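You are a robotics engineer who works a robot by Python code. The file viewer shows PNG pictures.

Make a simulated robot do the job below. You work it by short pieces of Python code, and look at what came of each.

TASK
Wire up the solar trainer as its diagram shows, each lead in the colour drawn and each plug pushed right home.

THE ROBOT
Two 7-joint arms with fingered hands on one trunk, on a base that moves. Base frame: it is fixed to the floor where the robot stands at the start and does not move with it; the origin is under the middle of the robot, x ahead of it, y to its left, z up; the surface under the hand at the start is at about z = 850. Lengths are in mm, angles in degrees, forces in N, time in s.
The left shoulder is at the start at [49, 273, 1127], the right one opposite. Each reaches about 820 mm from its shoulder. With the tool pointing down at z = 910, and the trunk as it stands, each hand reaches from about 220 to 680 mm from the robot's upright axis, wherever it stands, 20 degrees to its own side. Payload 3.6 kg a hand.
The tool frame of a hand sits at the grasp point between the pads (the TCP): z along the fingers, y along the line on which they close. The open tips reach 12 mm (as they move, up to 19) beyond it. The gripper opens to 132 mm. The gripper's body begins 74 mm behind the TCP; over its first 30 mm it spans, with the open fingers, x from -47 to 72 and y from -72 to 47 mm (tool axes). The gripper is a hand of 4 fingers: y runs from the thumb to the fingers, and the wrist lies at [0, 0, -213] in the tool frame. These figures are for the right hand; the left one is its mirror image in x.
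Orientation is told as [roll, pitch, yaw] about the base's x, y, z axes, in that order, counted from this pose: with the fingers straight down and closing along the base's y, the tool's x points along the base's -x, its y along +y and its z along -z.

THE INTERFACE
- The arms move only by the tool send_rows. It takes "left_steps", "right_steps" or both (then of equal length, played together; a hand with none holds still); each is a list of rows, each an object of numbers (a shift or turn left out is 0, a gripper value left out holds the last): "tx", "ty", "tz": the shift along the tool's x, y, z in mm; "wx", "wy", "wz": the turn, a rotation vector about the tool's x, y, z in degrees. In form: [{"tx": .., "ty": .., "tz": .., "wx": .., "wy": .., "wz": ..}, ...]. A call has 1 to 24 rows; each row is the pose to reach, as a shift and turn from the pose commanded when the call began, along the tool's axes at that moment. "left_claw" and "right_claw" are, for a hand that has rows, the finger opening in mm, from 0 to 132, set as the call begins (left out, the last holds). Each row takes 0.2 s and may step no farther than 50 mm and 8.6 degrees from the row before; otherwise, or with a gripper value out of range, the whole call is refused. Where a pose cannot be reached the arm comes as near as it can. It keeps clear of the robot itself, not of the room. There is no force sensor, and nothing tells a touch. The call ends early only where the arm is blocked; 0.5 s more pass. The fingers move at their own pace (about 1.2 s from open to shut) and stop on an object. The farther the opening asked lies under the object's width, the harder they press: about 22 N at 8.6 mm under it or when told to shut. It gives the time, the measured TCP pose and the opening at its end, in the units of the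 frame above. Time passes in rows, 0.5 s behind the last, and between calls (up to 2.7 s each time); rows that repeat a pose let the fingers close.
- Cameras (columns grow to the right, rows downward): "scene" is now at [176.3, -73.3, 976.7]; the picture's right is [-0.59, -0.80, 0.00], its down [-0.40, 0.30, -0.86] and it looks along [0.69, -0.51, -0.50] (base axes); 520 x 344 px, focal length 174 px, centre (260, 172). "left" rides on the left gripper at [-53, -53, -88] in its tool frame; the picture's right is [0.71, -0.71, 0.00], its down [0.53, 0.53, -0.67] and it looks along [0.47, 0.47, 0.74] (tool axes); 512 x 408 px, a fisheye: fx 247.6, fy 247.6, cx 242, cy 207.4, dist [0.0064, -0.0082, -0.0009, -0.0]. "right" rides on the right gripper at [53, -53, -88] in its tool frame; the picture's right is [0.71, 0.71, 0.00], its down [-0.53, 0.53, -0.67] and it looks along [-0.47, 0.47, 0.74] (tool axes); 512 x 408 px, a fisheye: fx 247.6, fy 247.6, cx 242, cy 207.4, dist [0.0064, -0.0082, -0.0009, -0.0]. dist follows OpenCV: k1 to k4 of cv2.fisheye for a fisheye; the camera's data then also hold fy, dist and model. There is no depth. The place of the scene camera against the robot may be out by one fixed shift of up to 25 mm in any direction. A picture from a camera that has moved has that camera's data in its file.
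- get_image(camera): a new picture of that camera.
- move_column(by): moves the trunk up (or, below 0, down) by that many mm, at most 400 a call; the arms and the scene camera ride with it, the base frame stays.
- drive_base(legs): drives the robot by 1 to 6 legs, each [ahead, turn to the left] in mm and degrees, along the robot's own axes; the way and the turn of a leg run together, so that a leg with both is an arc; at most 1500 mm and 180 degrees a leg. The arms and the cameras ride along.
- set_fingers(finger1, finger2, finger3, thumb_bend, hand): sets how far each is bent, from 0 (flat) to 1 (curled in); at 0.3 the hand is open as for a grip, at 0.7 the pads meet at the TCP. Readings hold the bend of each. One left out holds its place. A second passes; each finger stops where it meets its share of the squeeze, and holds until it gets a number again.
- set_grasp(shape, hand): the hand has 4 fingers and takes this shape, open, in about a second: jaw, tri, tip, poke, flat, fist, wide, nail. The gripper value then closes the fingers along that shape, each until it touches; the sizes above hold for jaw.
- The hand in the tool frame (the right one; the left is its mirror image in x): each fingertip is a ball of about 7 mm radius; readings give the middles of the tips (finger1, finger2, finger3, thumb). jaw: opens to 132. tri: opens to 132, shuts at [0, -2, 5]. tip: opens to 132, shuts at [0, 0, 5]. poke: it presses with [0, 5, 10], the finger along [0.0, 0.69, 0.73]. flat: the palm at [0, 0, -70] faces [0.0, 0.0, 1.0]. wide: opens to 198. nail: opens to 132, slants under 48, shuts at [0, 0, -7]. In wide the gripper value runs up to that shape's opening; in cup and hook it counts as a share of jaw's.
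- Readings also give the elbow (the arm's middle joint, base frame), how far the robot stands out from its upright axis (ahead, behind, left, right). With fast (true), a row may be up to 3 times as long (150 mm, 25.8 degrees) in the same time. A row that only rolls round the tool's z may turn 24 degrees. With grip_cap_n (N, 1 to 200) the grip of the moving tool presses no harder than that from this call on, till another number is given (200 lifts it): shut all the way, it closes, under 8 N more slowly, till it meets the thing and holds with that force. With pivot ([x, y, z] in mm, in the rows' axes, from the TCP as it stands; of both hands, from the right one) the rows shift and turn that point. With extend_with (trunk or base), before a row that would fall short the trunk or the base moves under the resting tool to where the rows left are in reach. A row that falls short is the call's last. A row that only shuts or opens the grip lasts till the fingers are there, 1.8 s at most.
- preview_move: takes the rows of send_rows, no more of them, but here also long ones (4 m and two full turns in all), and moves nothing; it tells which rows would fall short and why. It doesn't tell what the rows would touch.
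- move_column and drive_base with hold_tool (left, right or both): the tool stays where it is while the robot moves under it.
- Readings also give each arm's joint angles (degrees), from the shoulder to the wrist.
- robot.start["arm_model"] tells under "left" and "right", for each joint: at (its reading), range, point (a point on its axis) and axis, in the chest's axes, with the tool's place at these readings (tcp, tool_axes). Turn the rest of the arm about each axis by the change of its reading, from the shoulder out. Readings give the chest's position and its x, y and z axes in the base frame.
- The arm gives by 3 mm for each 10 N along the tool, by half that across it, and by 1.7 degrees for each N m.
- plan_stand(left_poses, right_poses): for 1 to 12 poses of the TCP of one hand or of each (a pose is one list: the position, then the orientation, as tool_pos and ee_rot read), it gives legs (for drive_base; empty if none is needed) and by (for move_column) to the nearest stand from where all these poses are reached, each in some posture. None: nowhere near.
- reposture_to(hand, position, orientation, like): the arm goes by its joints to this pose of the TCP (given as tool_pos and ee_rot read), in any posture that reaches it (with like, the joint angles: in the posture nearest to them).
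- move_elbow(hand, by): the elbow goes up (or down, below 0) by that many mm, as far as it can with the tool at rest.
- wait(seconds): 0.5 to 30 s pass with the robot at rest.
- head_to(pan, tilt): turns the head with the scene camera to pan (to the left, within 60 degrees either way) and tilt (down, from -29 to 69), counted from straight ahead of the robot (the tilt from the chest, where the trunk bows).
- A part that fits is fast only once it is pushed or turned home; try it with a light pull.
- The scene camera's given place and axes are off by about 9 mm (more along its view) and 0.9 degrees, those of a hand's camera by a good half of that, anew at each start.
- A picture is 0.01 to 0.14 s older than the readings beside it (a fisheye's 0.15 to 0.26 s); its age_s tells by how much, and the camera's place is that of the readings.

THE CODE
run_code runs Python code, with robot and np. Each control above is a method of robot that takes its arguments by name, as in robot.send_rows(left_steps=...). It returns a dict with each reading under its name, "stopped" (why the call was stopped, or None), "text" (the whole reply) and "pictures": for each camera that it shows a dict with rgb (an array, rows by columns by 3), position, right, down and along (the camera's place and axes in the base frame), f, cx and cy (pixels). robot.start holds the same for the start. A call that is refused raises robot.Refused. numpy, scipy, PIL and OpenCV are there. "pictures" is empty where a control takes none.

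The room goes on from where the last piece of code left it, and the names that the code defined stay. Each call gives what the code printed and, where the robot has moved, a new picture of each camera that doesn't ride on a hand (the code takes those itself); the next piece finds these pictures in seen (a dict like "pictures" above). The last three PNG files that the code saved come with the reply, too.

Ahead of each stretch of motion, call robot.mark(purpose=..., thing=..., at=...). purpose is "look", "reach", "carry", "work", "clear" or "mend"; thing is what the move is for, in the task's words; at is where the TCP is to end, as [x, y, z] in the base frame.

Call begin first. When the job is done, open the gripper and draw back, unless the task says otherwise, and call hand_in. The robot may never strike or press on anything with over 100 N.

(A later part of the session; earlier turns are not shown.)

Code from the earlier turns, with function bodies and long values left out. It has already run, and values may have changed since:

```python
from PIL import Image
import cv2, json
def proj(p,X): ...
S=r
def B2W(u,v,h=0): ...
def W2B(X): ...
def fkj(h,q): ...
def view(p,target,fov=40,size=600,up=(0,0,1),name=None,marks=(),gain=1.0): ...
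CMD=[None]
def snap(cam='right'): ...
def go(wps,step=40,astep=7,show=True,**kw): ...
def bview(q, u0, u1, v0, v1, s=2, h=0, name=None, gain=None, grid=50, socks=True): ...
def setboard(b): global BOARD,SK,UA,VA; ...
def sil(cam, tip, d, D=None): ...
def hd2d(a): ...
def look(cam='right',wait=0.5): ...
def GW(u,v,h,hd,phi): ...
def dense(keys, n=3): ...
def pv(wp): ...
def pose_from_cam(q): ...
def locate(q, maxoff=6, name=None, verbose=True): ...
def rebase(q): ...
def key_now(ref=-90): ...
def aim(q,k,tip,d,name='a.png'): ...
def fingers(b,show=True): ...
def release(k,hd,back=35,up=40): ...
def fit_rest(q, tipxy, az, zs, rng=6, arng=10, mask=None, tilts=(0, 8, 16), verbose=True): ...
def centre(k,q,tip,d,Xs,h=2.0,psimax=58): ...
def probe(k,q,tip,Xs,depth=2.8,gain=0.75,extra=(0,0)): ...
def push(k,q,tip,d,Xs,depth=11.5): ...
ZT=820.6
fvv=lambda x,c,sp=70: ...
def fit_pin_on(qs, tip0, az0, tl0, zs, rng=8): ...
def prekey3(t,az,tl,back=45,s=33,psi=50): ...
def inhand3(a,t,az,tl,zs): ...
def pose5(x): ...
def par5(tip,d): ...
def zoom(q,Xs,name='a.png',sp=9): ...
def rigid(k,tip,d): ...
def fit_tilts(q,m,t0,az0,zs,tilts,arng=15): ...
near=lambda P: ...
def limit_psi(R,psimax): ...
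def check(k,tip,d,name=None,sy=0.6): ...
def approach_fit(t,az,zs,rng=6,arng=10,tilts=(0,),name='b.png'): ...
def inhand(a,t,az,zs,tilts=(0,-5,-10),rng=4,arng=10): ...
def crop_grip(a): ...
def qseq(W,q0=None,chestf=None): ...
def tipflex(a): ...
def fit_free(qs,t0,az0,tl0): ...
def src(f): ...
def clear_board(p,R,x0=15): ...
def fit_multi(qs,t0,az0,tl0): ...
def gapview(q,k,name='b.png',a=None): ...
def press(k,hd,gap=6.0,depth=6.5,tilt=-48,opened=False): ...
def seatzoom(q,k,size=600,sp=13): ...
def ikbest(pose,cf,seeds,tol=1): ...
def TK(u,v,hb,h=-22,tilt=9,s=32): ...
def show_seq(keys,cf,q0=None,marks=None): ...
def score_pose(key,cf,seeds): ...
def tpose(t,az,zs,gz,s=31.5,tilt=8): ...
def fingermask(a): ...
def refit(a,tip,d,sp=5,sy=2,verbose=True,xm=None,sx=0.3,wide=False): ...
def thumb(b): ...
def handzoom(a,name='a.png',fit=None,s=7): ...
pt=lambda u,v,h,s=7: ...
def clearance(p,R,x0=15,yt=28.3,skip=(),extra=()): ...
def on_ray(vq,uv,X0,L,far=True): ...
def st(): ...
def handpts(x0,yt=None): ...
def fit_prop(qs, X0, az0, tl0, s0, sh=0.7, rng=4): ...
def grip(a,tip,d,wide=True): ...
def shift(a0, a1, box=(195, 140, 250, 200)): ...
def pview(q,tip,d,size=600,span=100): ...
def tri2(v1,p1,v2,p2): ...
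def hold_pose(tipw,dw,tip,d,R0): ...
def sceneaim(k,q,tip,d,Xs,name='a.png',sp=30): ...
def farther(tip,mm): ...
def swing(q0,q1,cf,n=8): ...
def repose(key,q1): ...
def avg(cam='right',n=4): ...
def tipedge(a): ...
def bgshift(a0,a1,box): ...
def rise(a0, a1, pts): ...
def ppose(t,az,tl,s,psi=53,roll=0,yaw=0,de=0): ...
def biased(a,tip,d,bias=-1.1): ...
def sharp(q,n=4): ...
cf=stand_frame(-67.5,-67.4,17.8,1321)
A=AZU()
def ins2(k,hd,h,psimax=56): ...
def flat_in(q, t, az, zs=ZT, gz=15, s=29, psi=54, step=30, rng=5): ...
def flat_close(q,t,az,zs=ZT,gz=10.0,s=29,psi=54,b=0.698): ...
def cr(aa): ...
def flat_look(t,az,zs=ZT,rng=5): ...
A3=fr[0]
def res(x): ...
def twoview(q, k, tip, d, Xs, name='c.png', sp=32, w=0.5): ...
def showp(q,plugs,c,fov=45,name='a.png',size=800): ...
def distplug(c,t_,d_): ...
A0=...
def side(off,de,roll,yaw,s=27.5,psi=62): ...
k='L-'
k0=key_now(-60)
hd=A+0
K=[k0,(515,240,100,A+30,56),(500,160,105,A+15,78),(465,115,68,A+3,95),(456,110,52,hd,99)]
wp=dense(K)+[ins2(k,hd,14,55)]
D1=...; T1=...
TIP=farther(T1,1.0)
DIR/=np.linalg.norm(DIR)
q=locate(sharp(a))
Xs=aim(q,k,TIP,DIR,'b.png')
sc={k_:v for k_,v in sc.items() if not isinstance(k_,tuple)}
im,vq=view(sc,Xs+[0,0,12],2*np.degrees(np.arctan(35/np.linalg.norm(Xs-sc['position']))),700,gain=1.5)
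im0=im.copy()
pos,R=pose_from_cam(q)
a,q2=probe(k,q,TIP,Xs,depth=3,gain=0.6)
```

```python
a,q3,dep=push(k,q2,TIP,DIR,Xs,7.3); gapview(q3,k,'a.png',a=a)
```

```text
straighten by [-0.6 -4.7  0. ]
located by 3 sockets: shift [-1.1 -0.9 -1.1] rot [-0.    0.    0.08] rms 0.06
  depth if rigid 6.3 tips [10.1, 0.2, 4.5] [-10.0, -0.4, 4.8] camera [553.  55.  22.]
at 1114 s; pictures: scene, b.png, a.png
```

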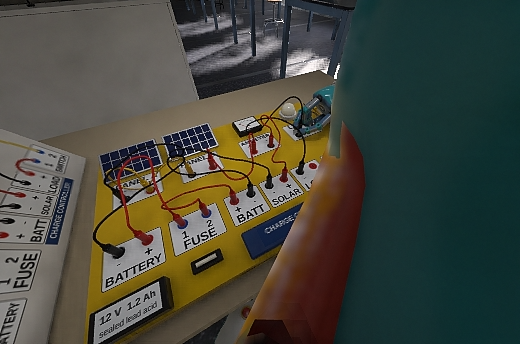

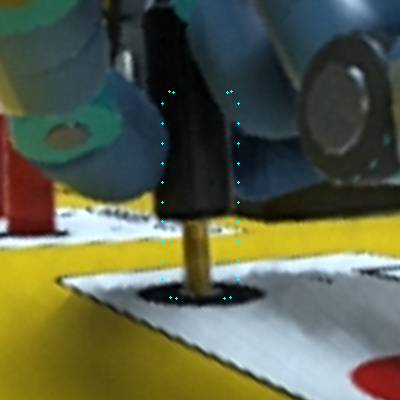

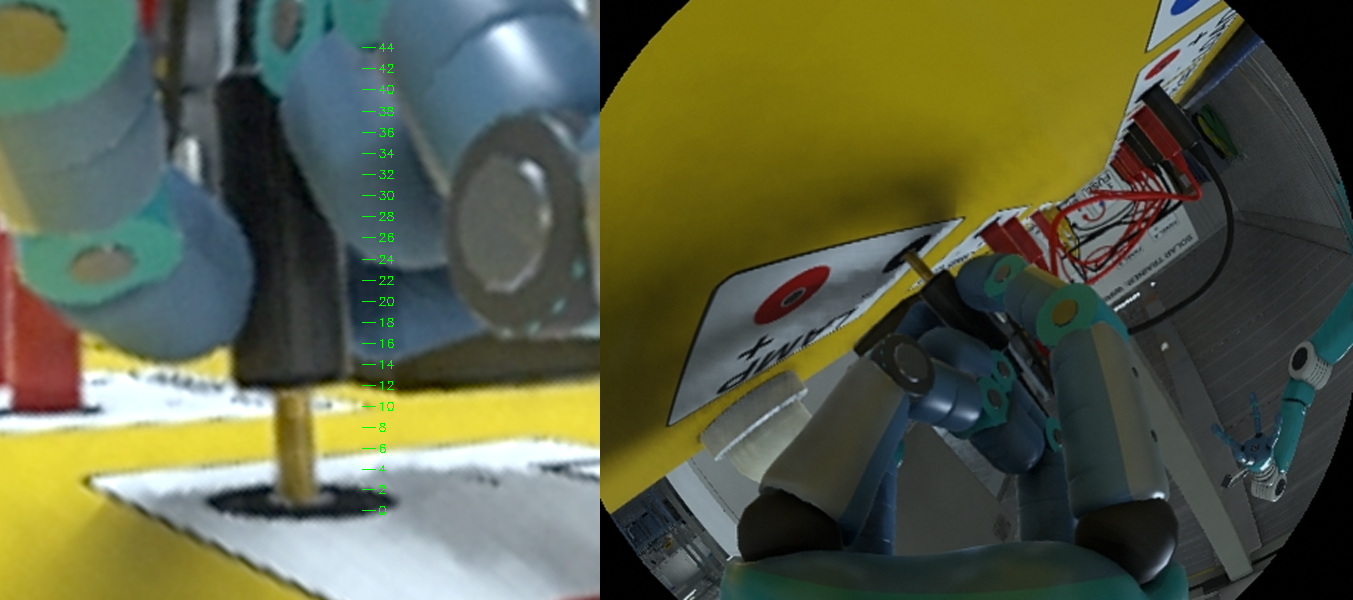

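```python
p_,Rc=CMD[0]; go([(p_+1.8*hd2d(hd)+0.6*hd2d(hd+90)-[0,0,2.2],Rc)],step=3,show=False); a=look(); q3=locate(a); gapview(q3,k,'a.png',a=a); print(W2B(q3['position']).round(1))
```

```text
located by 3 sockets: shift [-0.9 -0.4 -0.6] rot [-0.04  0.02  0.08] rms 0.11
[555.6  55.7  19.5]
at 1115 s; pictures: scene, a.png
```

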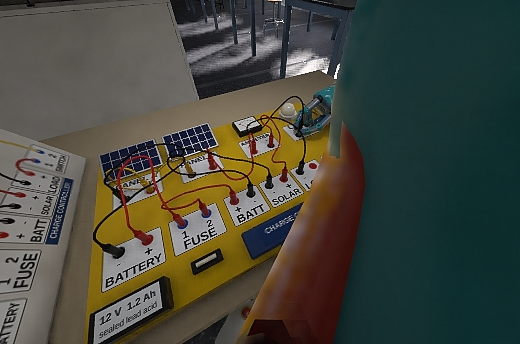

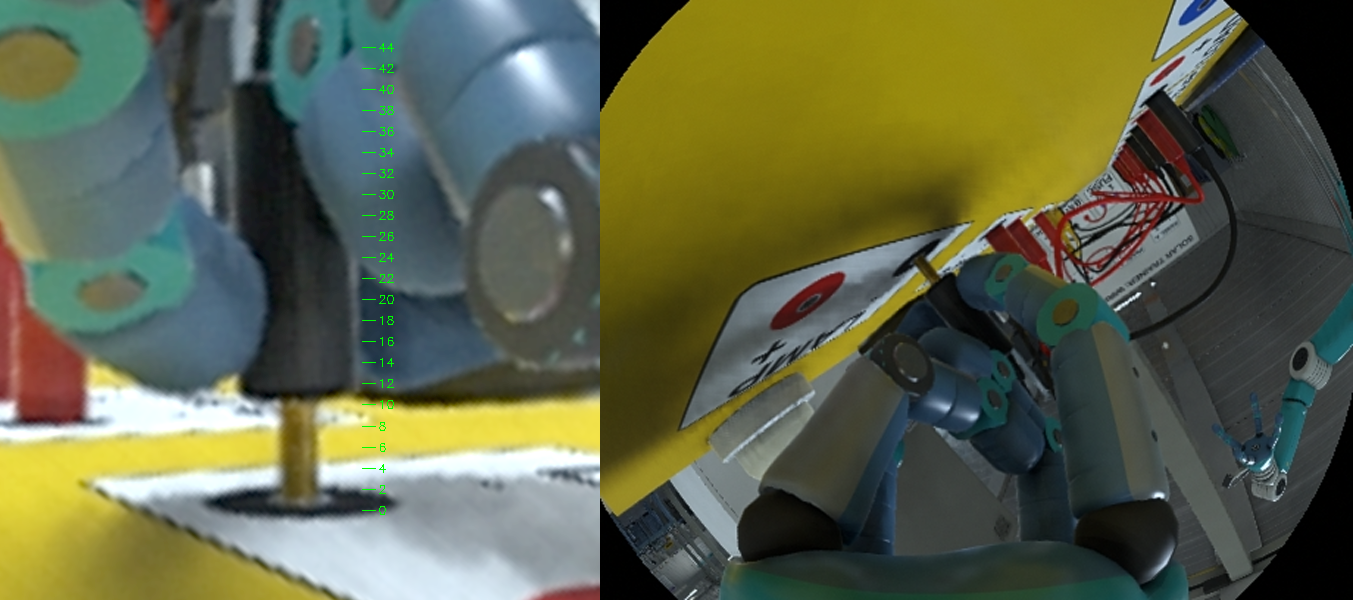

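```python
rebase(q3); q=press(k,hd,10.7)
```

```text
tips [7.5, 0.0, 5.1] [-6.8, -0.6, 4.1]
located by 3 sockets: shift [-1.1 -0.3 -1. ] rot [0.04 0.   0.01] rms 0.05
  give [ 0.1 -0.3  5.3] tips [7.6, -0.1, 3.7] [-5.7, -0.2, 3.7]
at 1120 s; pictures: scene, b.png
```

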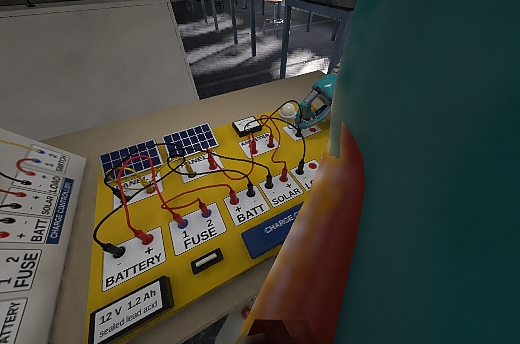

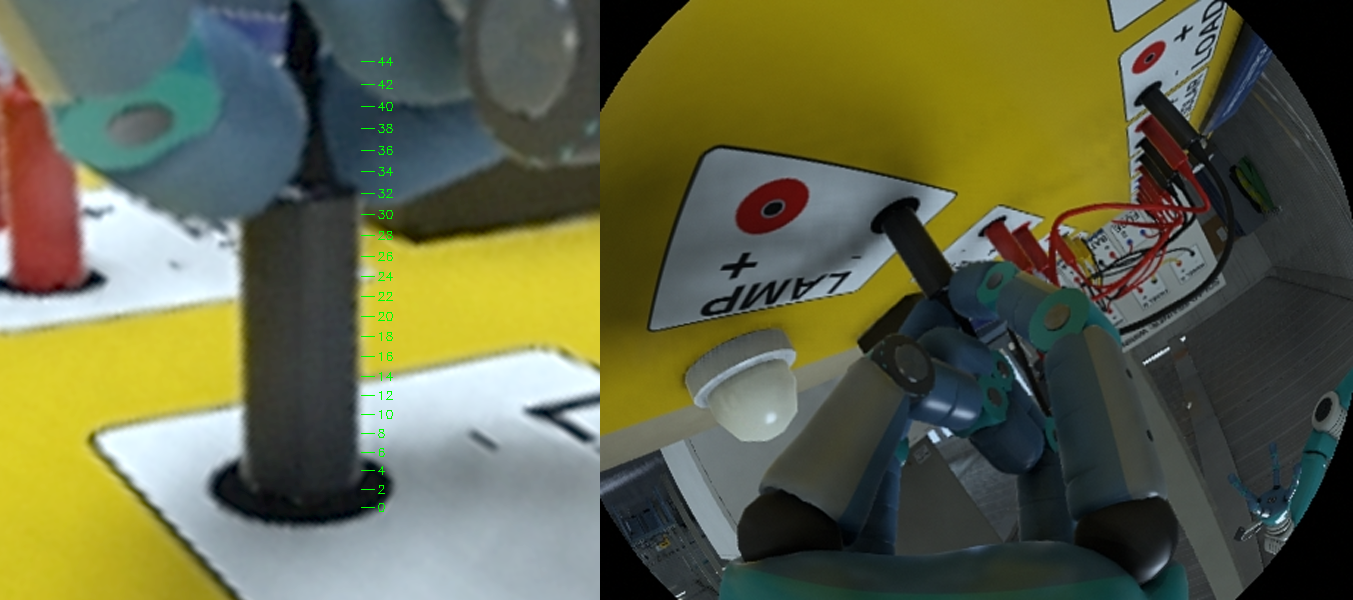

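```python
q=release(k,hd,back=40,up=50); gapview(q,k,'b.png',a=snap('right'))
ll=locate(avg('left',6)); bview(ll,380,760,-170,200,s=2.6,h=ZT-BOARD[2]+4,name='a.png')
bview(A0,520,720,-160,300,s=2.2,h=ZT-BOARD[2]+4,name='c.png'); print(S['right_joint angles'])
```

```text
located by 2 sockets: shift [-0.4 -0.2 -1.3] rot [ 0.01 -0.06  0.04] rms 0.05
located by 4 sockets: shift [ 0.5  0.1 -0.1] rot [ 0.07 -0.01 -0.09] rms 0.05
[-41.9, 87.8, -15.5, 95.1, -13.8, 43.4, 49.3]
at 1125 s; pictures: scene, b.png, a.png, c.png
```

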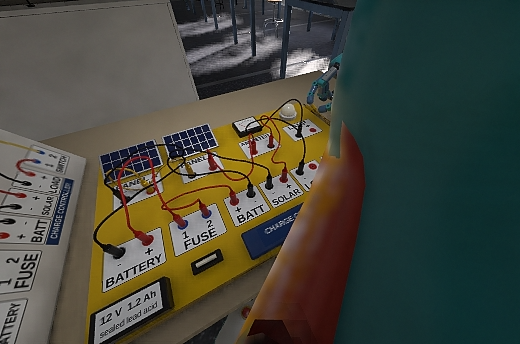

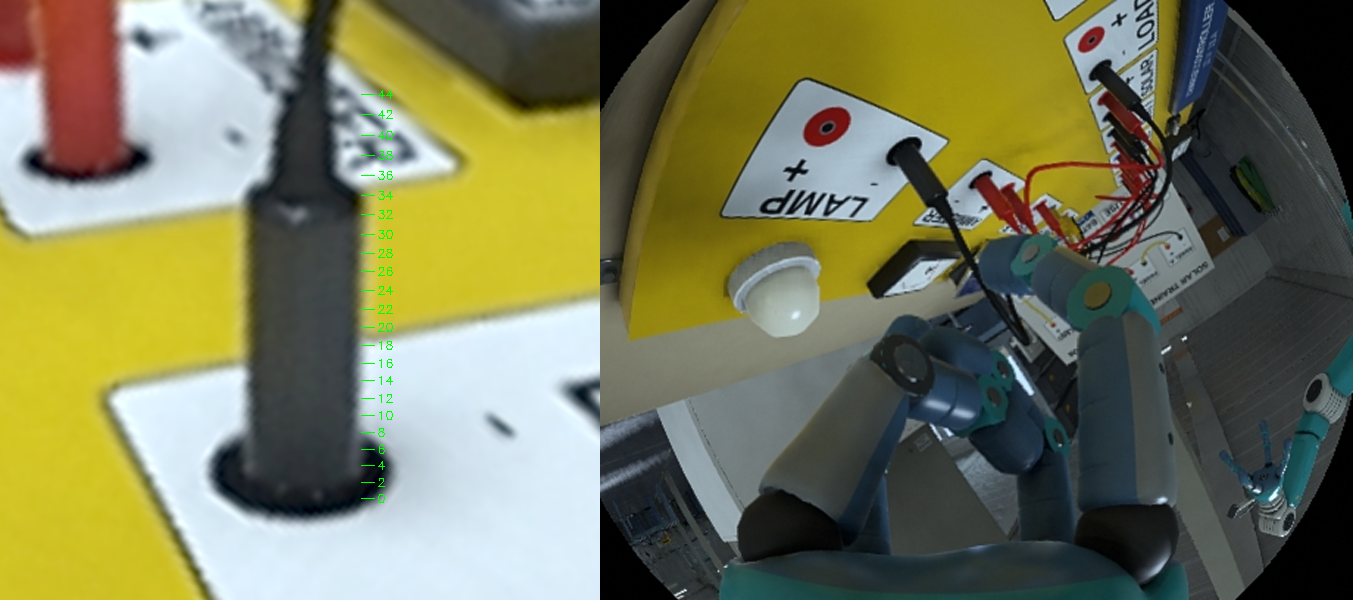

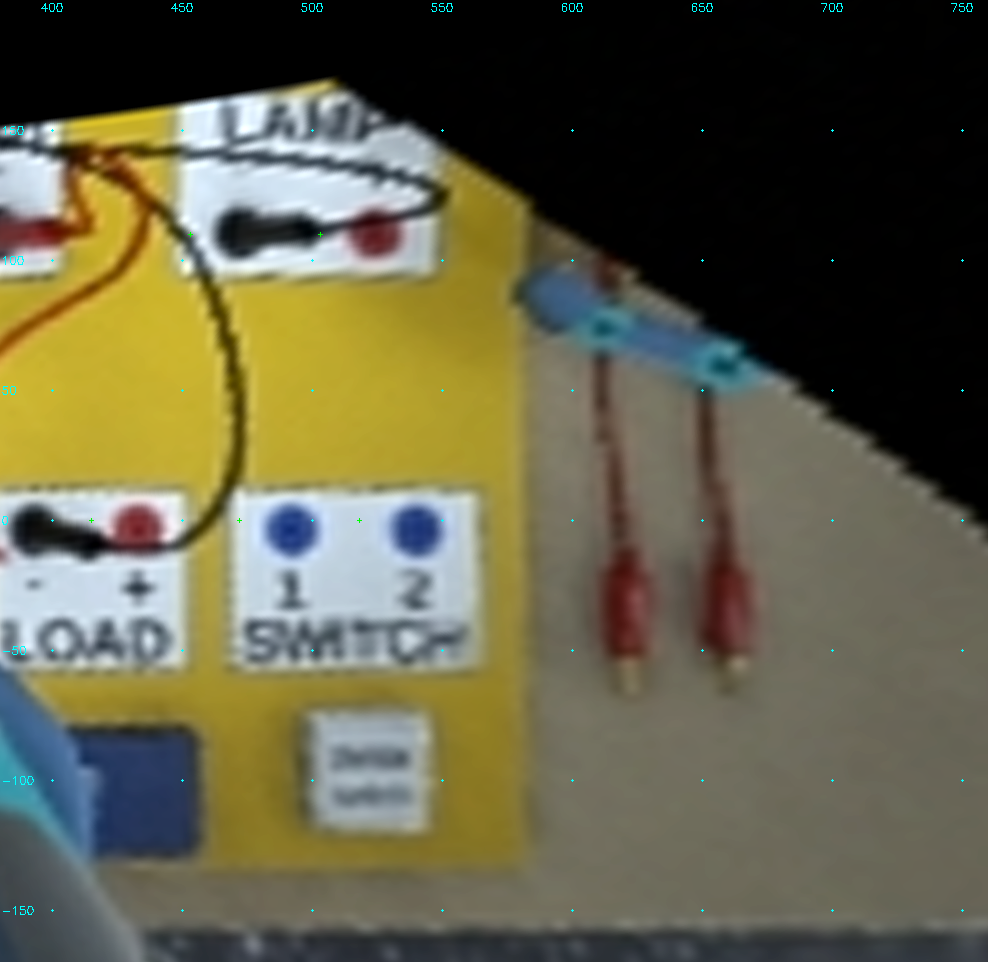

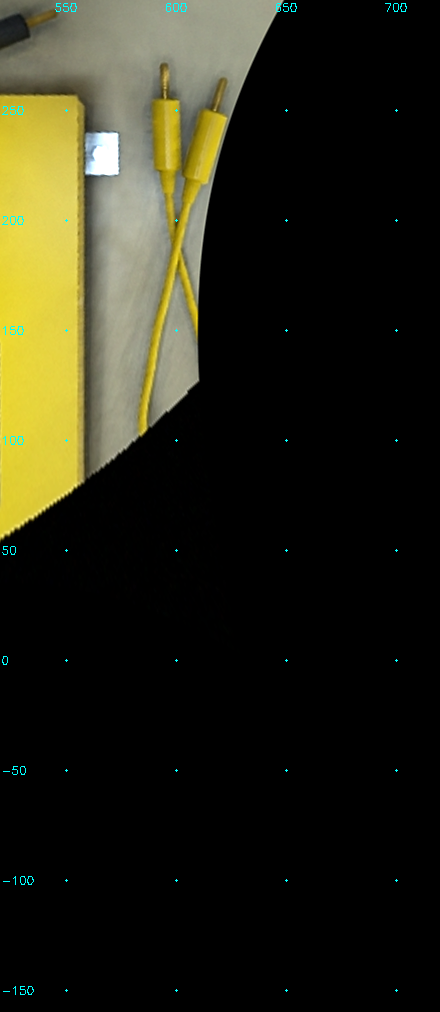

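```python
k0=key_now(-100); print(np.round(k0))
K=[k0,(570,90,125,A-25,65),(645,10,70,A-70,22),(660,-36,5,A-88,6),(660,-36,-21,A-88,6),(655,-34,20,A-88,10),(590,-20,70,A-80,45),(490,-8,75,A-68,80),(418,0,50,A-60,95),(415,0,22,A-60,95)]
out=show_seq(K,cf)
print(ikbest(GW(660,-36,-21,A-88,6),cf,[out[4],[20,90,-60,110,100,-60,100],[20,90,-60,110,-100,60,-100],[0,60,-30,100,60,-60,0],[40,100,-100,100,-120,70,150]]))
TIP,DIR=pose5([29,2,0,51,0])
for kk in ('LOAD+','SW1'):
    for hb in (-90,-75,-60,-45,-30,-15,0,15): print(kk,hb,clearance(*ins2(kk,A+hb,-7,51),x0=11,extra=['LOAD+'] if kk=='SW1' else []))
```

```text
[ 492.  111.   81. -104.   93.]
    [ 570   90  125 -130   65] [-38 127 -48 119  66  23   5] min|q6| 23 step 47 err 0 margin 3 elbow [600  35 616]
    [ 645   10   70 -175   22] [-44 107 -25 110  99 -41  12] min|q6| 4 step 43 err 1 margin 2 elbow [660   3 543]
    [ 660  -36    5 -193    6] [-28  83 -33  88 100 -67  12] min|q6| 50 step 9 err 0 margin 27 elbow [688 -40 425]
    [ 660  -36  -21 -193    6] [-24  78 -35  83  97 -68  11] min|q6| 68 step 3 err 0 margin 40 elbow [683 -43 398]
    [ 655  -34   20 -193   10] [-33  88 -30  94 101 -61  14] min|q6| 61 step 6 err 0 margin 33 elbow [690 -38 455]
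    [ 590  -20   70 -185   45] [-35 114 -52 131   4 -18 113] min|q6| 15 step 35 err 0 margin 13 elbow [644  13 570]
    [ 490   -8   75 -173   80] [-35  94 -60 140 -49 -57 125] min|q6| 26 step 16 err 0 margin 3 elbow [691 -37 483]
    [ 418    0   50 -165   95] [-31  76 -61 131 -64 -58 117] min|q6| 58 step 6 err 0 margin 6 elbow [695 -79 395]
    [ 415    0   22 -165   95] [-29  72 -62 126 -65 -56 117] min|q6| 56 step 3 err 0 margin 15 elbow [690 -87 371]
[(0, -52, [-5, 86, -67, 84, 112, -56, 7], [663, 6, 422]), (0, -42, [-24, 78, -35, 83, 97, -68, 11], [683, -43, 398]), (0, -37, [-29, 73, -25, 82, 91, -74, 11], [688, -65, 383]), (0, -3, [-25, 77, -33, 83, -84, 69, -169], [684, -47, 396]), (0, -2, [39, 82, -131, 83, -36, 39, 170], [604, 80, 432])]
LOAD+ -90 [('controller', (3.3, 'camera')), ('LOAD-', (7.0, 'f1')), ('board', (14.7, 'f1'))]
LOAD+ -75 [('controller', (3.3, 'camera')), ('LOAD-', (13.3, 'f1')), ('board', (14.7, 'f1'))]
LOAD+ -60 [('controller', (3.3, 'camera')), ('board', (14.7, 'f1')), ('LOAD-', (17.4, 'f1'))]
LOAD+ -45 [('controller', (6.8, 'camera')), ('dusk', (7.4, 'camera')), ('board', (14.7, 'f1'))]
LOAD+ -30 [('dusk', (2.3, 'camera')), ('board', (14.7, 'f1')), ('LOAD-', (22.7, 'f1'))]
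LOAD+ -15 [('dusk', (2.3, 'camera')), ('board', (14.7, 'f1')), ('LOAD-', (25.6, 'f1'))]
LOAD+ 0 [('dusk', (6.7, 'camera')), ('board', (14.7, 'f1')), ('LOAD-', (28.4, 'f1'))]
LOAD+ 15 [('board', (14.7, 'f1')), ('LOAD-', (25.6, 'f3')), ('dusk', (30.4, 'camera'))]
SW1 -90 [('controller', (3.3, 'camera')), ('dusk', (10.8, 'thumb')), ('board', (14.7, 'f1'))]
SW1 -75 [('controller', (4.8, 'camera')), ('dusk', (10.9, 'camera')), ('board', (14.7, 'f1'))]
SW1 -60 [('dusk', (3.5, 'camera')), ('board', (14.7, 'f1')), ('controller', (25.3, 'camera'))]
SW1 -45 [('dusk', (2.4, 'camera')), ('board', (14.7, 'f1')), ('LOAD+', (38.4, 'f1'))]
SW1 -30 [('dusk', (8.7, 'camera')), ('board', (14.7, 'f1')), ('LOAD+', (41.2, 'f1'))]
SW1 -15 [('board', (14.7, 'f1')), ('dusk', (26.8, 'camera')), ('LOAD+', (44.1, 'f1'))]
SW1 0 [('board', (14.7, 'f1')), ('dusk', (33.9, 'f1')), ('table', (44.5, 'f1'))]
SW1 15 [('board', (14.7, 'f1')), ('dusk', (40.9, 'f1')), ('LOAD+', (44.1, 'f3'))]
at 1125 s; pictures: none, as the robot has not moved
```

```python
kk=(658,-25,45,A-88,7); q1=ikbest(GW(*kk),cf,[[-15,86,-50,90,105,-60,9]])[0]; q0=S['right_joint angles']; print(q0,q1); swing(q0,q1[2],cf,n=12)
for w in np.linspace(0,1,9):
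    o=fkj('right',np.array(q0)*(1-w)+np.array(q1[2])*w); print(W2B(cf[0]+cf[1]@o[0]).round(),(cf[1]@o[1])[:,2].round(2))
```

```text
[-41.9, 87.8, -15.5, 95.1, -13.8, 43.4, 49.3] (0, -46, [-20, 96, -48, 95, 112, -59, 10], [674, -4, 482])
[496. 109.  85.] ('L-', (46.0, 'f3')) | [502. 147.  79.] ('lamp', (27.5, 'f3')) | [519. 178.  69.] ('lamp', (22.5, 'f3')) | [545. 198.  57.] ('lamp', (24.5, 'f1')) | [576. 206.  42.] ('board', (28.1, 'f1')) | [609. 199.  28.] ('board', (33.0, 'f1')) | [640. 179.  15.] ('table', (29.9, 'f1')) | [664. 147.   7.] ('table', (21.6, 'f1')) | [678. 107.   5.] ('table', (20.1, 'f1')) | [682.  63.  11.] ('table', (26.8, 'f1')) | [674.  19.  26.] ('table', (42.8, 'f1')) | [656. -20.  49.] ('table', (67.8, 'f3')) | 
[496. 109.  85.] [ 0.18  0.72 -0.67]
[507. 159.  76.] [ 0.39  0.6  -0.7 ]
[538. 194.  60.] [ 0.51  0.41 -0.76]
[581. 206.  40.] [ 0.51  0.19 -0.84]
[625. 191.  21.] [ 0.39  0.   -0.92]
[661. 152.   8.] [ 0.17 -0.11 -0.98]
[680.  96.   6.] [-0.1  -0.13 -0.99]
[678.  35.  19.] [-0.38 -0.04 -0.92]
[656. -20.  49.] [-0.6   0.13 -0.79]
at 1125 s; pictures: none, as the robot has not moved
```

```python
kk=(658,-18,95,A-88,8); q1=ikbest(GW(*kk),cf,[[-20,96,-48,95,112,-59,10]])[0]; print(q1); swing(q0,q1[2],cf,n=10)
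robot.mark(purpose="reach",thing="red lead (LOAD+ to SWITCH 1), first plug",at=list(GW(660,-36,-21,A-88,6)[0].round()))
repose(kk,q1[2]); a=snap('right'); q=locate(sharp(a,5)); A0=q
bview(q,480,760,-160,280,s=2.4,h=ZT-BOARD[2]+4,name='a.png'); Image.fromarray(cv2.resize(q['rgb'],None,fx=2,fy=2,interpolation=cv2.INTER_CUBIC)).save('b.png')
```

```text
(0, -40, [-25, 107, -46, 101, 121, -55, 6], [658, 8, 539])
[496. 109.  85.] ('L-', (46.0, 'f3')) | [502. 154.  82.] ('lamp', (29.1, 'f3')) | [526. 187.  74.] ('lamp', (24.1, 'f1')) | [561. 205.  62.] ('lamp', (38.3, 'f1')) | [601. 202.  49.] ('board', (42.7, 'f1')) | [640. 179.  40.] ('table', (55.0, 'f1')) | [669. 139.  38.] ('table', (53.1, 'f1')) | [683.  88.  47.] ('table', (62.0, 'f1')) | [680.  35.  67.] ('table', (83.3, 'f1')) | [659. -11.  98.] ('table', (116.7, 'f1')) | 
t 1128.4 stop None pos [115.9, -613.5, 949.5] [-36.9, -0.2, -102.3] q [-30.4, 107.0, -40.6, 101.8, 120.3, -55.5, 6.6] elb [131.9, -620.9, 1390.5] chest [-63.2, -66.8, 1321.7] [-67.5, -67.4, 17.8]
located by 3 sockets: shift [ 0.9  0.2 -0. ] rot [0.04 0.   0.07] rms 0.07
at 1128 s; pictures: scene, a.png, b.png
```

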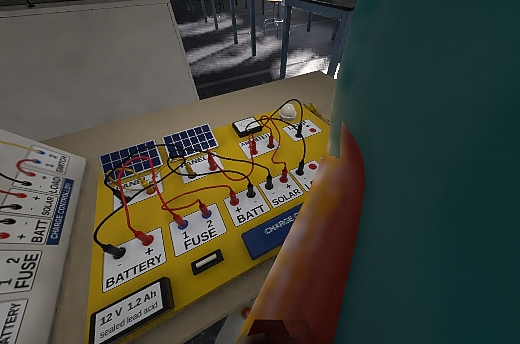

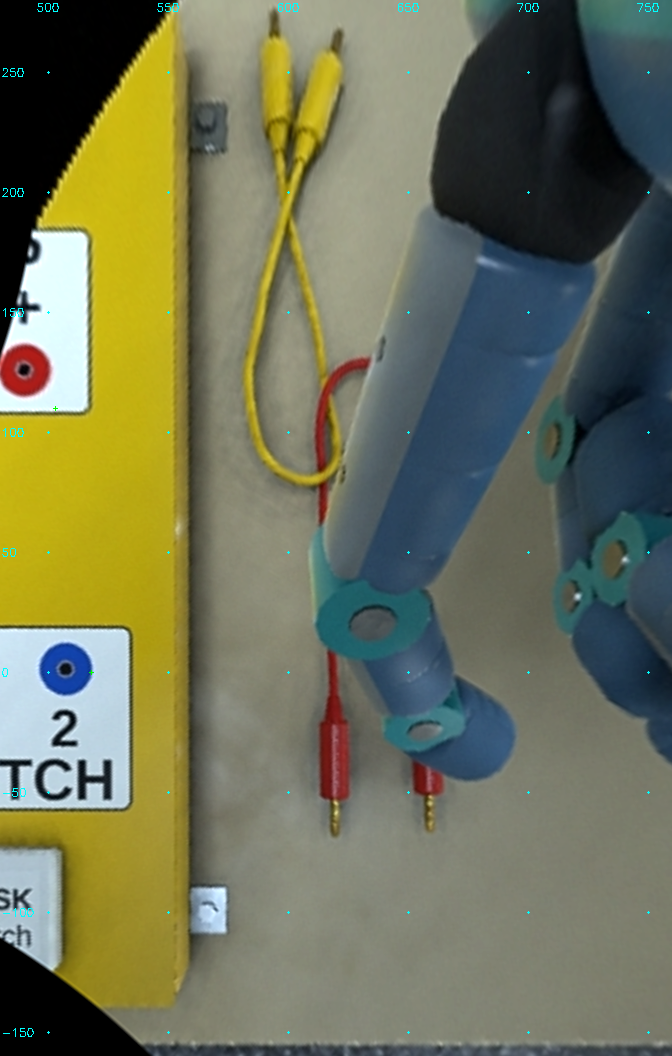

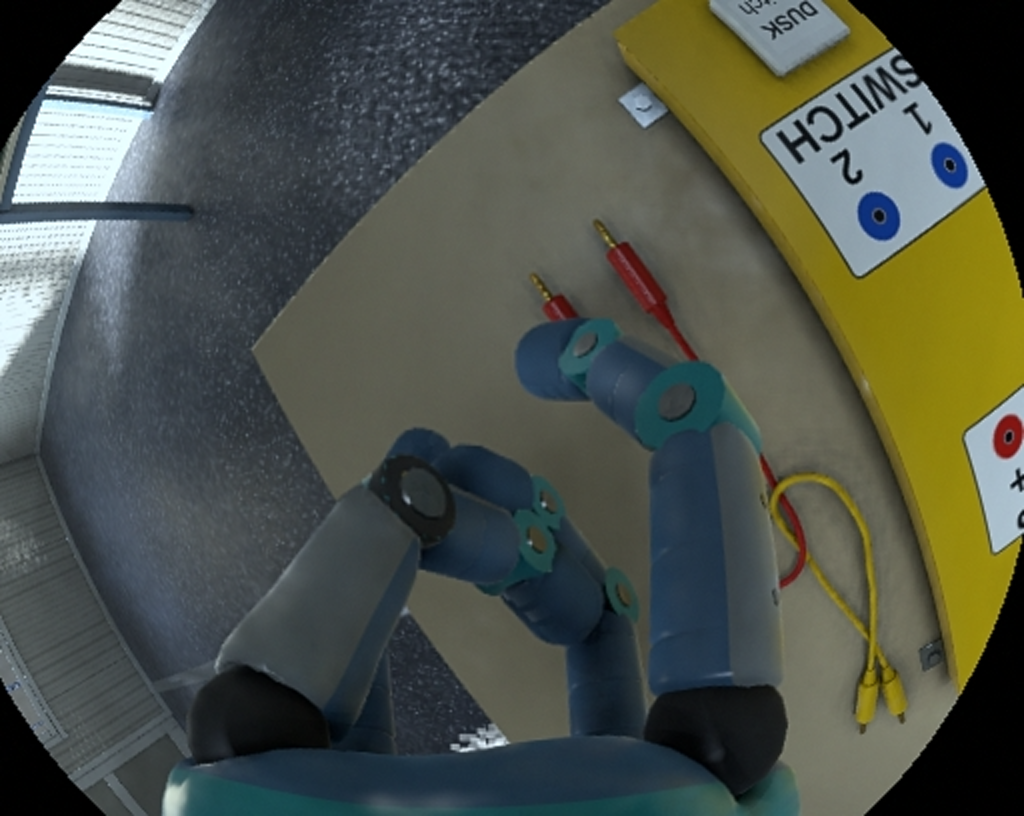

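```python
f_,t,az,tl=fit_rest(q,B2W(659,-66,-24),A-88,ZT,rng=4,arng=5,mask=fingermask(a),tilts=(0,)); print(W2B(t).round(1),az-A)
rebase(q); fingers(0.66); PS=51
p_,R_=ppose(t,az,0,29,psi=PS,de=11); print(clearance(p_,R_,x0=13))
go([(p_+[0,0,18],R_),(p_,R_)],step=28,show=False)
q,t,az,TIP,DIR=flat_look(t,az); B1=q
```

```text
fit by tilt [(0, 43.1)]
[658.5 -65.8 -24.2] -87.90582149636435
  tips [13.1, 0.4, 5.5] [-13.2, 0.4, 5.4]
[('table', (9.3, 'f1')), ('board', (53.1, 'f1')), ('dusk', (101.3, 'camera'))]
  plug [660.  -66.  -24.2] 272.1 score 44 G over surface 18.2 cmd 16.7 sockets 0 par [28.5 12.5 -1.4 50.6 -0.5]
  along 28.5 offset x -1.4 dpinch 9.5 psi 51.0 tips [13.1, 0.4, 5.5] [-13.2, 0.4, 5.4] half 13.15
at 1132 s; pictures: scene, b.png
```

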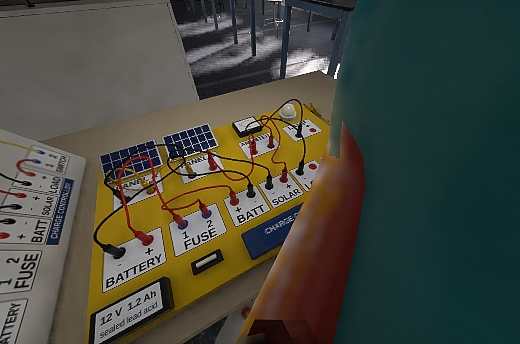

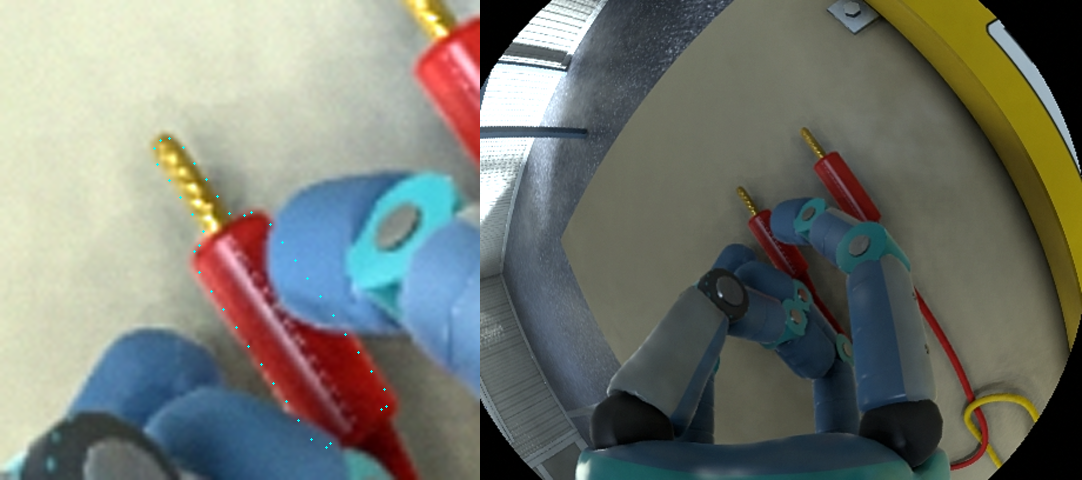

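```python
p_,R_=CMD[0]; go([(p_-[0,0,10.2]-0.9*R_[:,0]-0.8*hd2d(az),R_)],step=5,show=False)
q,t,az,TIP,DIR=flat_look(t,az,rng=2); B2=q
print('rise',rise(B1,B2,[t-3*hd2d(az),B2W(620,-66,-24),B2W(620,-50,-24),B2W(566,-98,-27),B2W(600,80,-20),B2W(558,-122,0)]), 'tips',tipedge(B1),tipedge(B2))
Image.fromarray(np.hstack([cr(B1),cr(B2)])).save('a.png')
```

```text
plug [660.5 -64.8 -24.2] 272.7 score 46 G over surface 8.9 cmd 6.5 sockets 0 par [29.   3.2 -0.6 50.5 -1.1]
  along 29.0 offset x -0.6 dpinch 2.0 psi 51.0 tips [13.1, 0.4, 5.5] [-14.4, -0.2, 4.8] half 13.75
code438:2: RuntimeWarning: Mean of empty slice.
  g=lambda x:cv2.GaussianBlur(x['rgb'].astype(np.float32).sum(2)/x['rgb'][box[1]:box[3],box[0]:box[2]].mean()/3,(0,0),1.0)
numpy/_core/_methods.py:144: RuntimeWarning: invalid value encountered in scalar divide
  ret = ret.dtype.type(ret / rcount)
Traceback (most recent call last):
  File "code438", line 10, in rise
    u,v=proj(a0,X); s=bgshift(a0,a1,(int(u)-16,int(v)-16,int(u)+16,int(v)+16)); J=np.stack([(proj(a0,X-0.5*e)-proj(a0,X+0.5*e)) for e in np.eye(3)],1); A_.append(J); b_.append(s)
                      ~~~~~~~^^^^^^^^^^^^^^^^^^^^^^^^^^^^^^^^^^^^^^^^^^^^^^^^^
  File "code438", line 5, in bgshift
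    return min((least_squares(f,[0.1,s0,1]) for s0 in (-3,0.1,3)),key=lambda r:r.cost).x[:2]
           ~~~^^^^^^^^^^^^^^^^^^^^^^^^^^^^^^^^^^^^^^^^^^^^^^^^^^^^^^^^^^^^^^^^^^^^^^^^
  File "code438", line 5, in <genexpr>
    return min((least_squares(f,[0.1,s0,1]) for s0 in (-3,0.1,3)),key=lambda r:r.cost).x[:2]
                ~~~~~~~~~~~~~^^^^^^^^^^^^^^
  File "code438", line 4, in <lambda>
    f=lambda s:(ndi.map_coordinates(B,[yy+s[1],xx+s[0]],order=1)*s[2]-A[y0:y1,x0:x1]).ravel()
                ~~~~~~~~~~~~~~~~~~~~~~~~~~~~~~~~~~~~~~~~~~~~~~~~~~~~~^~~~~~~~~~~~~~~
ValueError: operands could not be broadcast together with shapes (32,32) (0,32)
at 1133 s; pictures: scene, b.png
```

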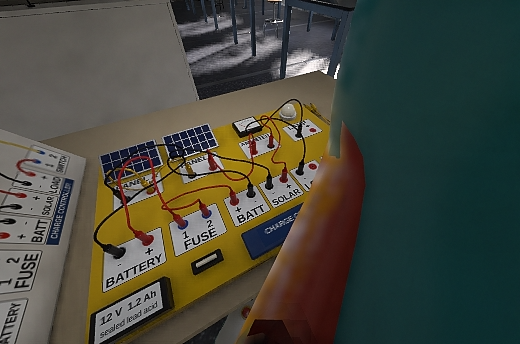

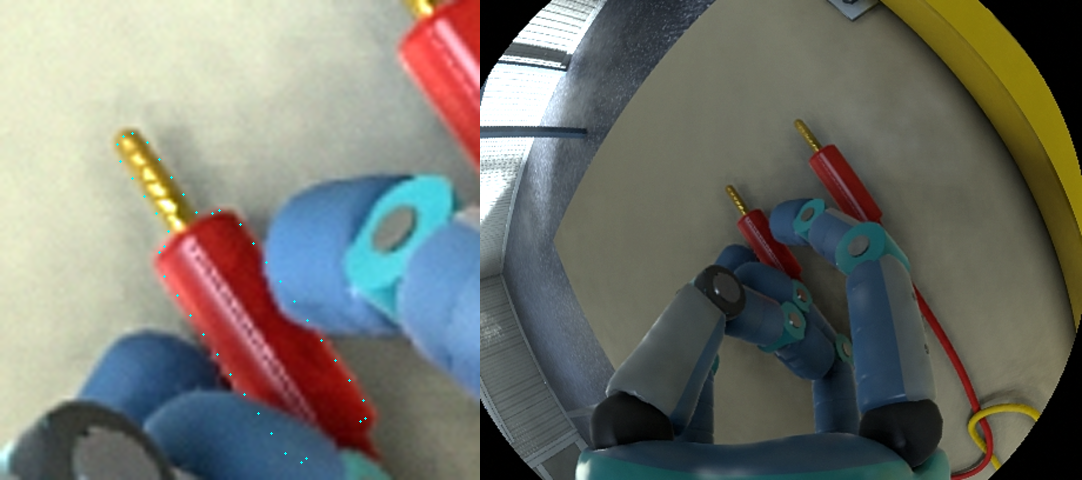

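```python
fingers(0.689); a=avg('right',3); print(tipedge(B1),tipedge(B2),tipedge(a)); TIP,DIR=grip(a,TIP,DIR); A7=a
Image.fromarray(np.hstack([cr(A3),cr(B2),cr(a)])).save('a.png')
```

```text
tips [10.8, 0.2, 5.3] [-10.4, 0.0, 4.6]
(267, 331) (255, 328) (246, 318)
  refit along,delta,x,psi,yaw [28.6  0.6  0.2 51.5 -0.7] tip [ -0.2 -22.   23.3] score 44.4
  along 28.6 offset x 0.2 dpinch 0.9 psi 51.0 tips [10.8, 0.2, 5.3] [-10.4, 0.0, 4.6] half 10.6
at 1135 s; pictures: scene, b.png, a.png
```

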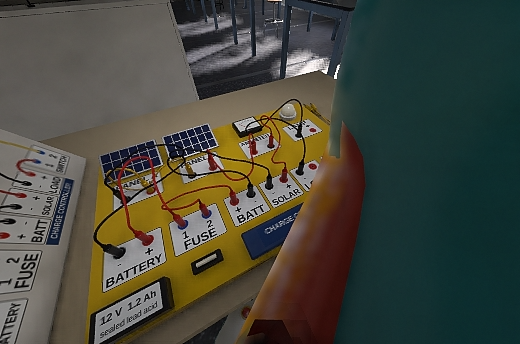

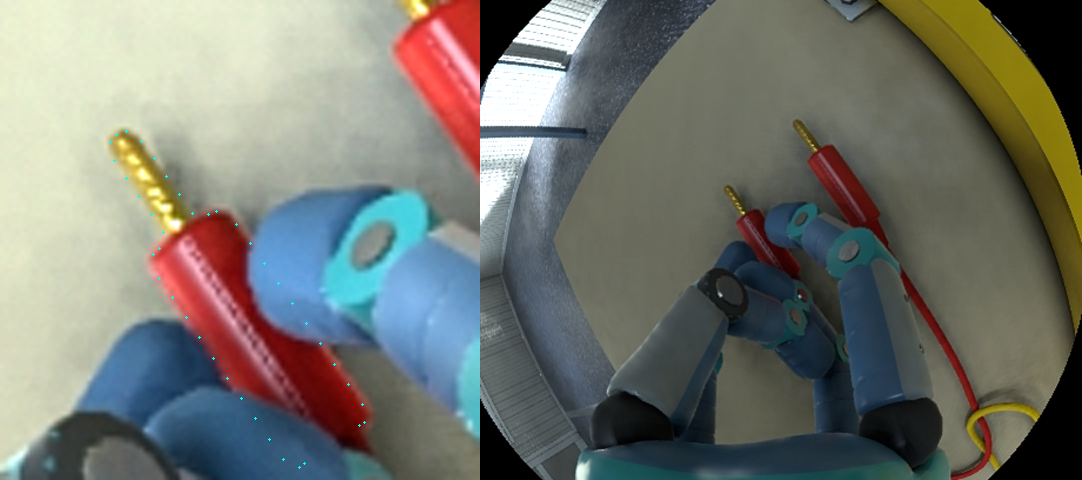

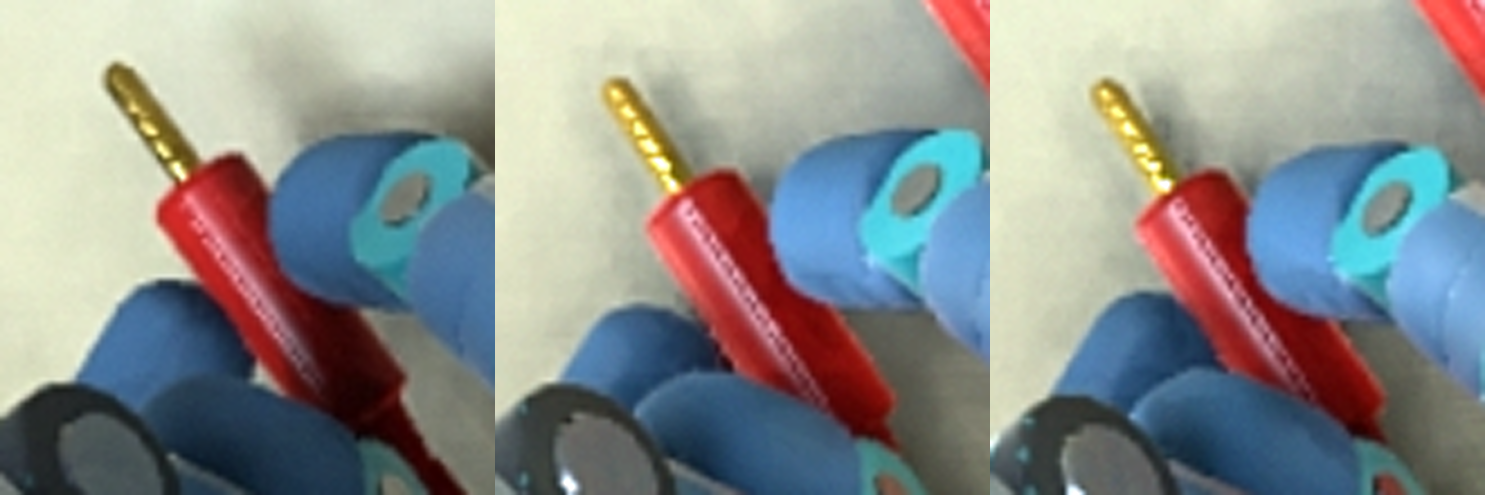

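```python
k='LOAD+'; hd=A-60
robot.mark(purpose="carry",thing="red plug to LOAD+",at=list(ins2(k,hd,0,51)[0].round()))
p_,R_=CMD[0]; go([(p_+[0,0,24],R_)],step=7,show=False); a=look(); a=avg('right',3); st()
print(tipedge(a),shift(A7,a)); TIP,DIR=grip(a,TIP,DIR); A8=a
Image.fromarray(np.hstack([cr(A3),cr(A7),cr(a)])).save('a.png')
```

```text
[[8.8, -0.3, 6.3], [0.6, -6.1, -22.7], [-12.1, 0.1, 5.9], [0.5, 22.9, -39.5]] [0.68, 0.87, 0.66, 1.0]
(238, 319) [-1.23  0.08]
  refit along,delta,x,psi,yaw [29.6  3.6 -1.7 53.6 -0.6] tip [ -2.  -21.7  25.5] score 44.0
  along 29.6 offset x -1.7 dpinch 0.4 psi 54.0 tips [8.8, -0.3, 6.3] [-12.1, 0.1, 5.9] half 10.45
at 1137 s; pictures: scene, b.png, a.png
```

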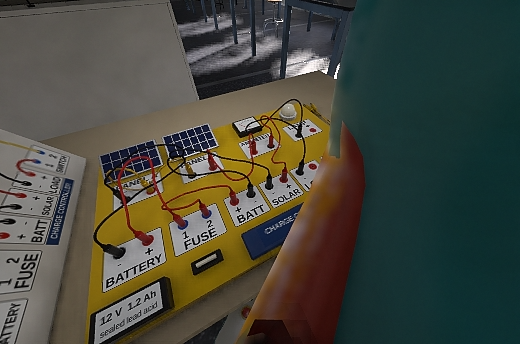

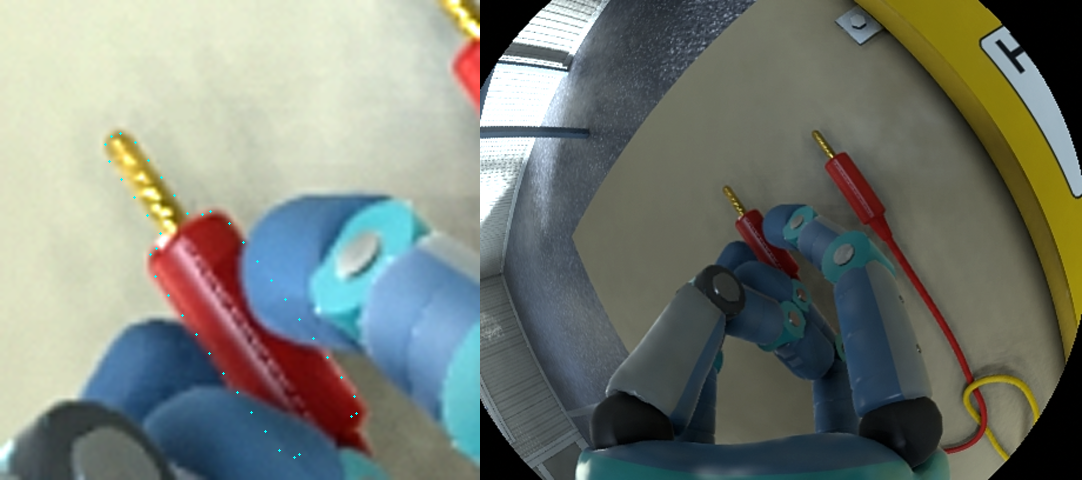

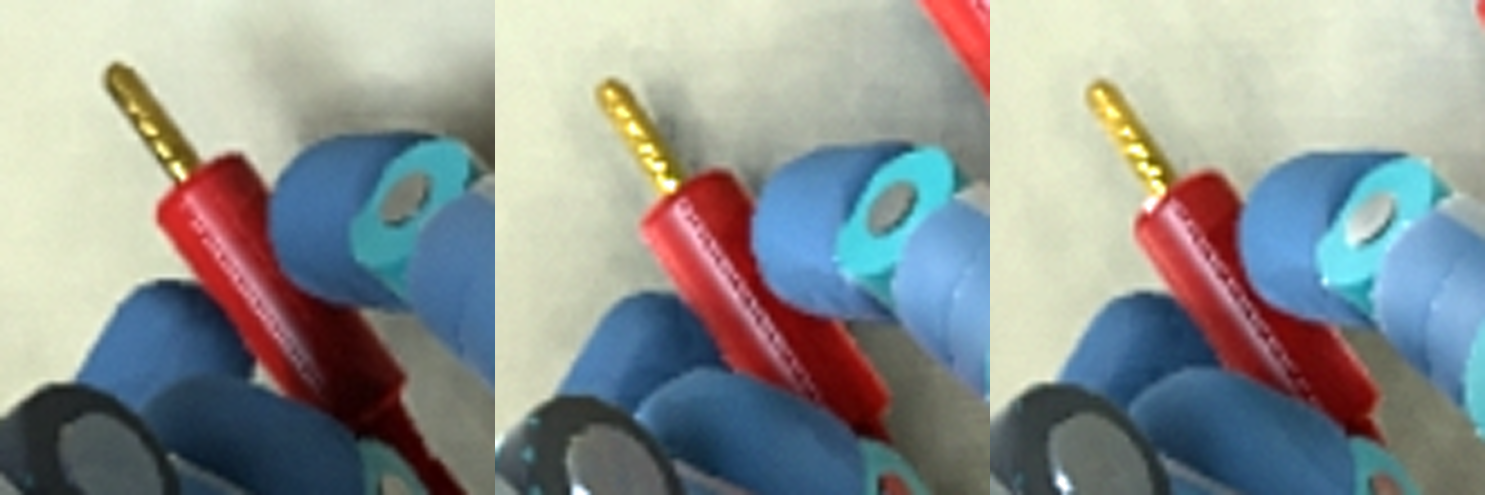

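```python
k0=key_now(-190); print(np.round(k0))
K=[k0,(645,-30,22,A-86,16),(600,-15,52,A-80,48),(510,-5,62,A-70,80),(425,0,52,hd,94)]
out=show_seq(K,cf); wp=dense(K[:3]); wp2=dense(K[2:])+[ins2(k,hd,12,51)]
print(min((clearance(p_,R_,x0=11)[0] for p_,R_ in wp[1:]+wp2),key=lambda t:t[1][0]))
if pv(wp+wp2):
    go(wp,step=14,astep=4); a=avg('right',3); print(tipedge(a),shift(A8,a)); T1,D1=grip(a,TIP,DIR,wide=False)
    Image.fromarray(np.hstack([cr(A8),cr(a)])).save('a.png')
```

```text
[ 658.  -36.    1. -193.    6.]
    [ 645  -30   22 -191   16] [-23  97 -49 102 104 -45  16] min|q6| 45 step 8 err 0 margin 42 elbow [675  -8 487]
    [ 600  -15   52 -185   48] [-39 110 -48 128  -4 -19 119] min|q6| 15 step 37 err 0 margin 16 elbow [657   4 552]
    [ 510   -5   62 -175   80] [-38  93 -58 136 -50 -55 129] min|q6| 28 step 15 err 0 margin 8 elbow [693 -43 481]
    [ 425    0   52 -165   94] [-32  78 -60 132 -63 -57 117] min|q6| 57 step 5 err 0 margin 9 elbow [697 -78 403]
('LOAD-', (16.4, 'f1'))
  preview 15 rows: every row is in reach
t 1139.8 stop None pos [128.4, -558.4, 907.2] [2.6, 0.2, -95.1] q [-38.3, 110.6, -49.9, 127.8, -4.8, -19.0, 120.0] elb [136.0, -615.3, 1404.7] chest [-63.3, -66.9, 1321.6] [-67.5, -67.4, 17.8]
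  meas-cmd [-0.6 -0.6 -0.3] [ 0.2  0.4 -0.5]
(235, 319) [-1.83  1.54]
  refit along,delta,x,psi,yaw [29.2  2.1 -1.4 55.6 -2.2] tip [ -2.5 -22.9  23.2] score 44.6
  along 29.3 offset x -1.4 dpinch -0.6 psi 56.0 tips [8.8, -0.3, 6.3] [-12.1, 0.1, 5.9] half 10.45
at 1140 s; pictures: scene, b.png, a.png
```

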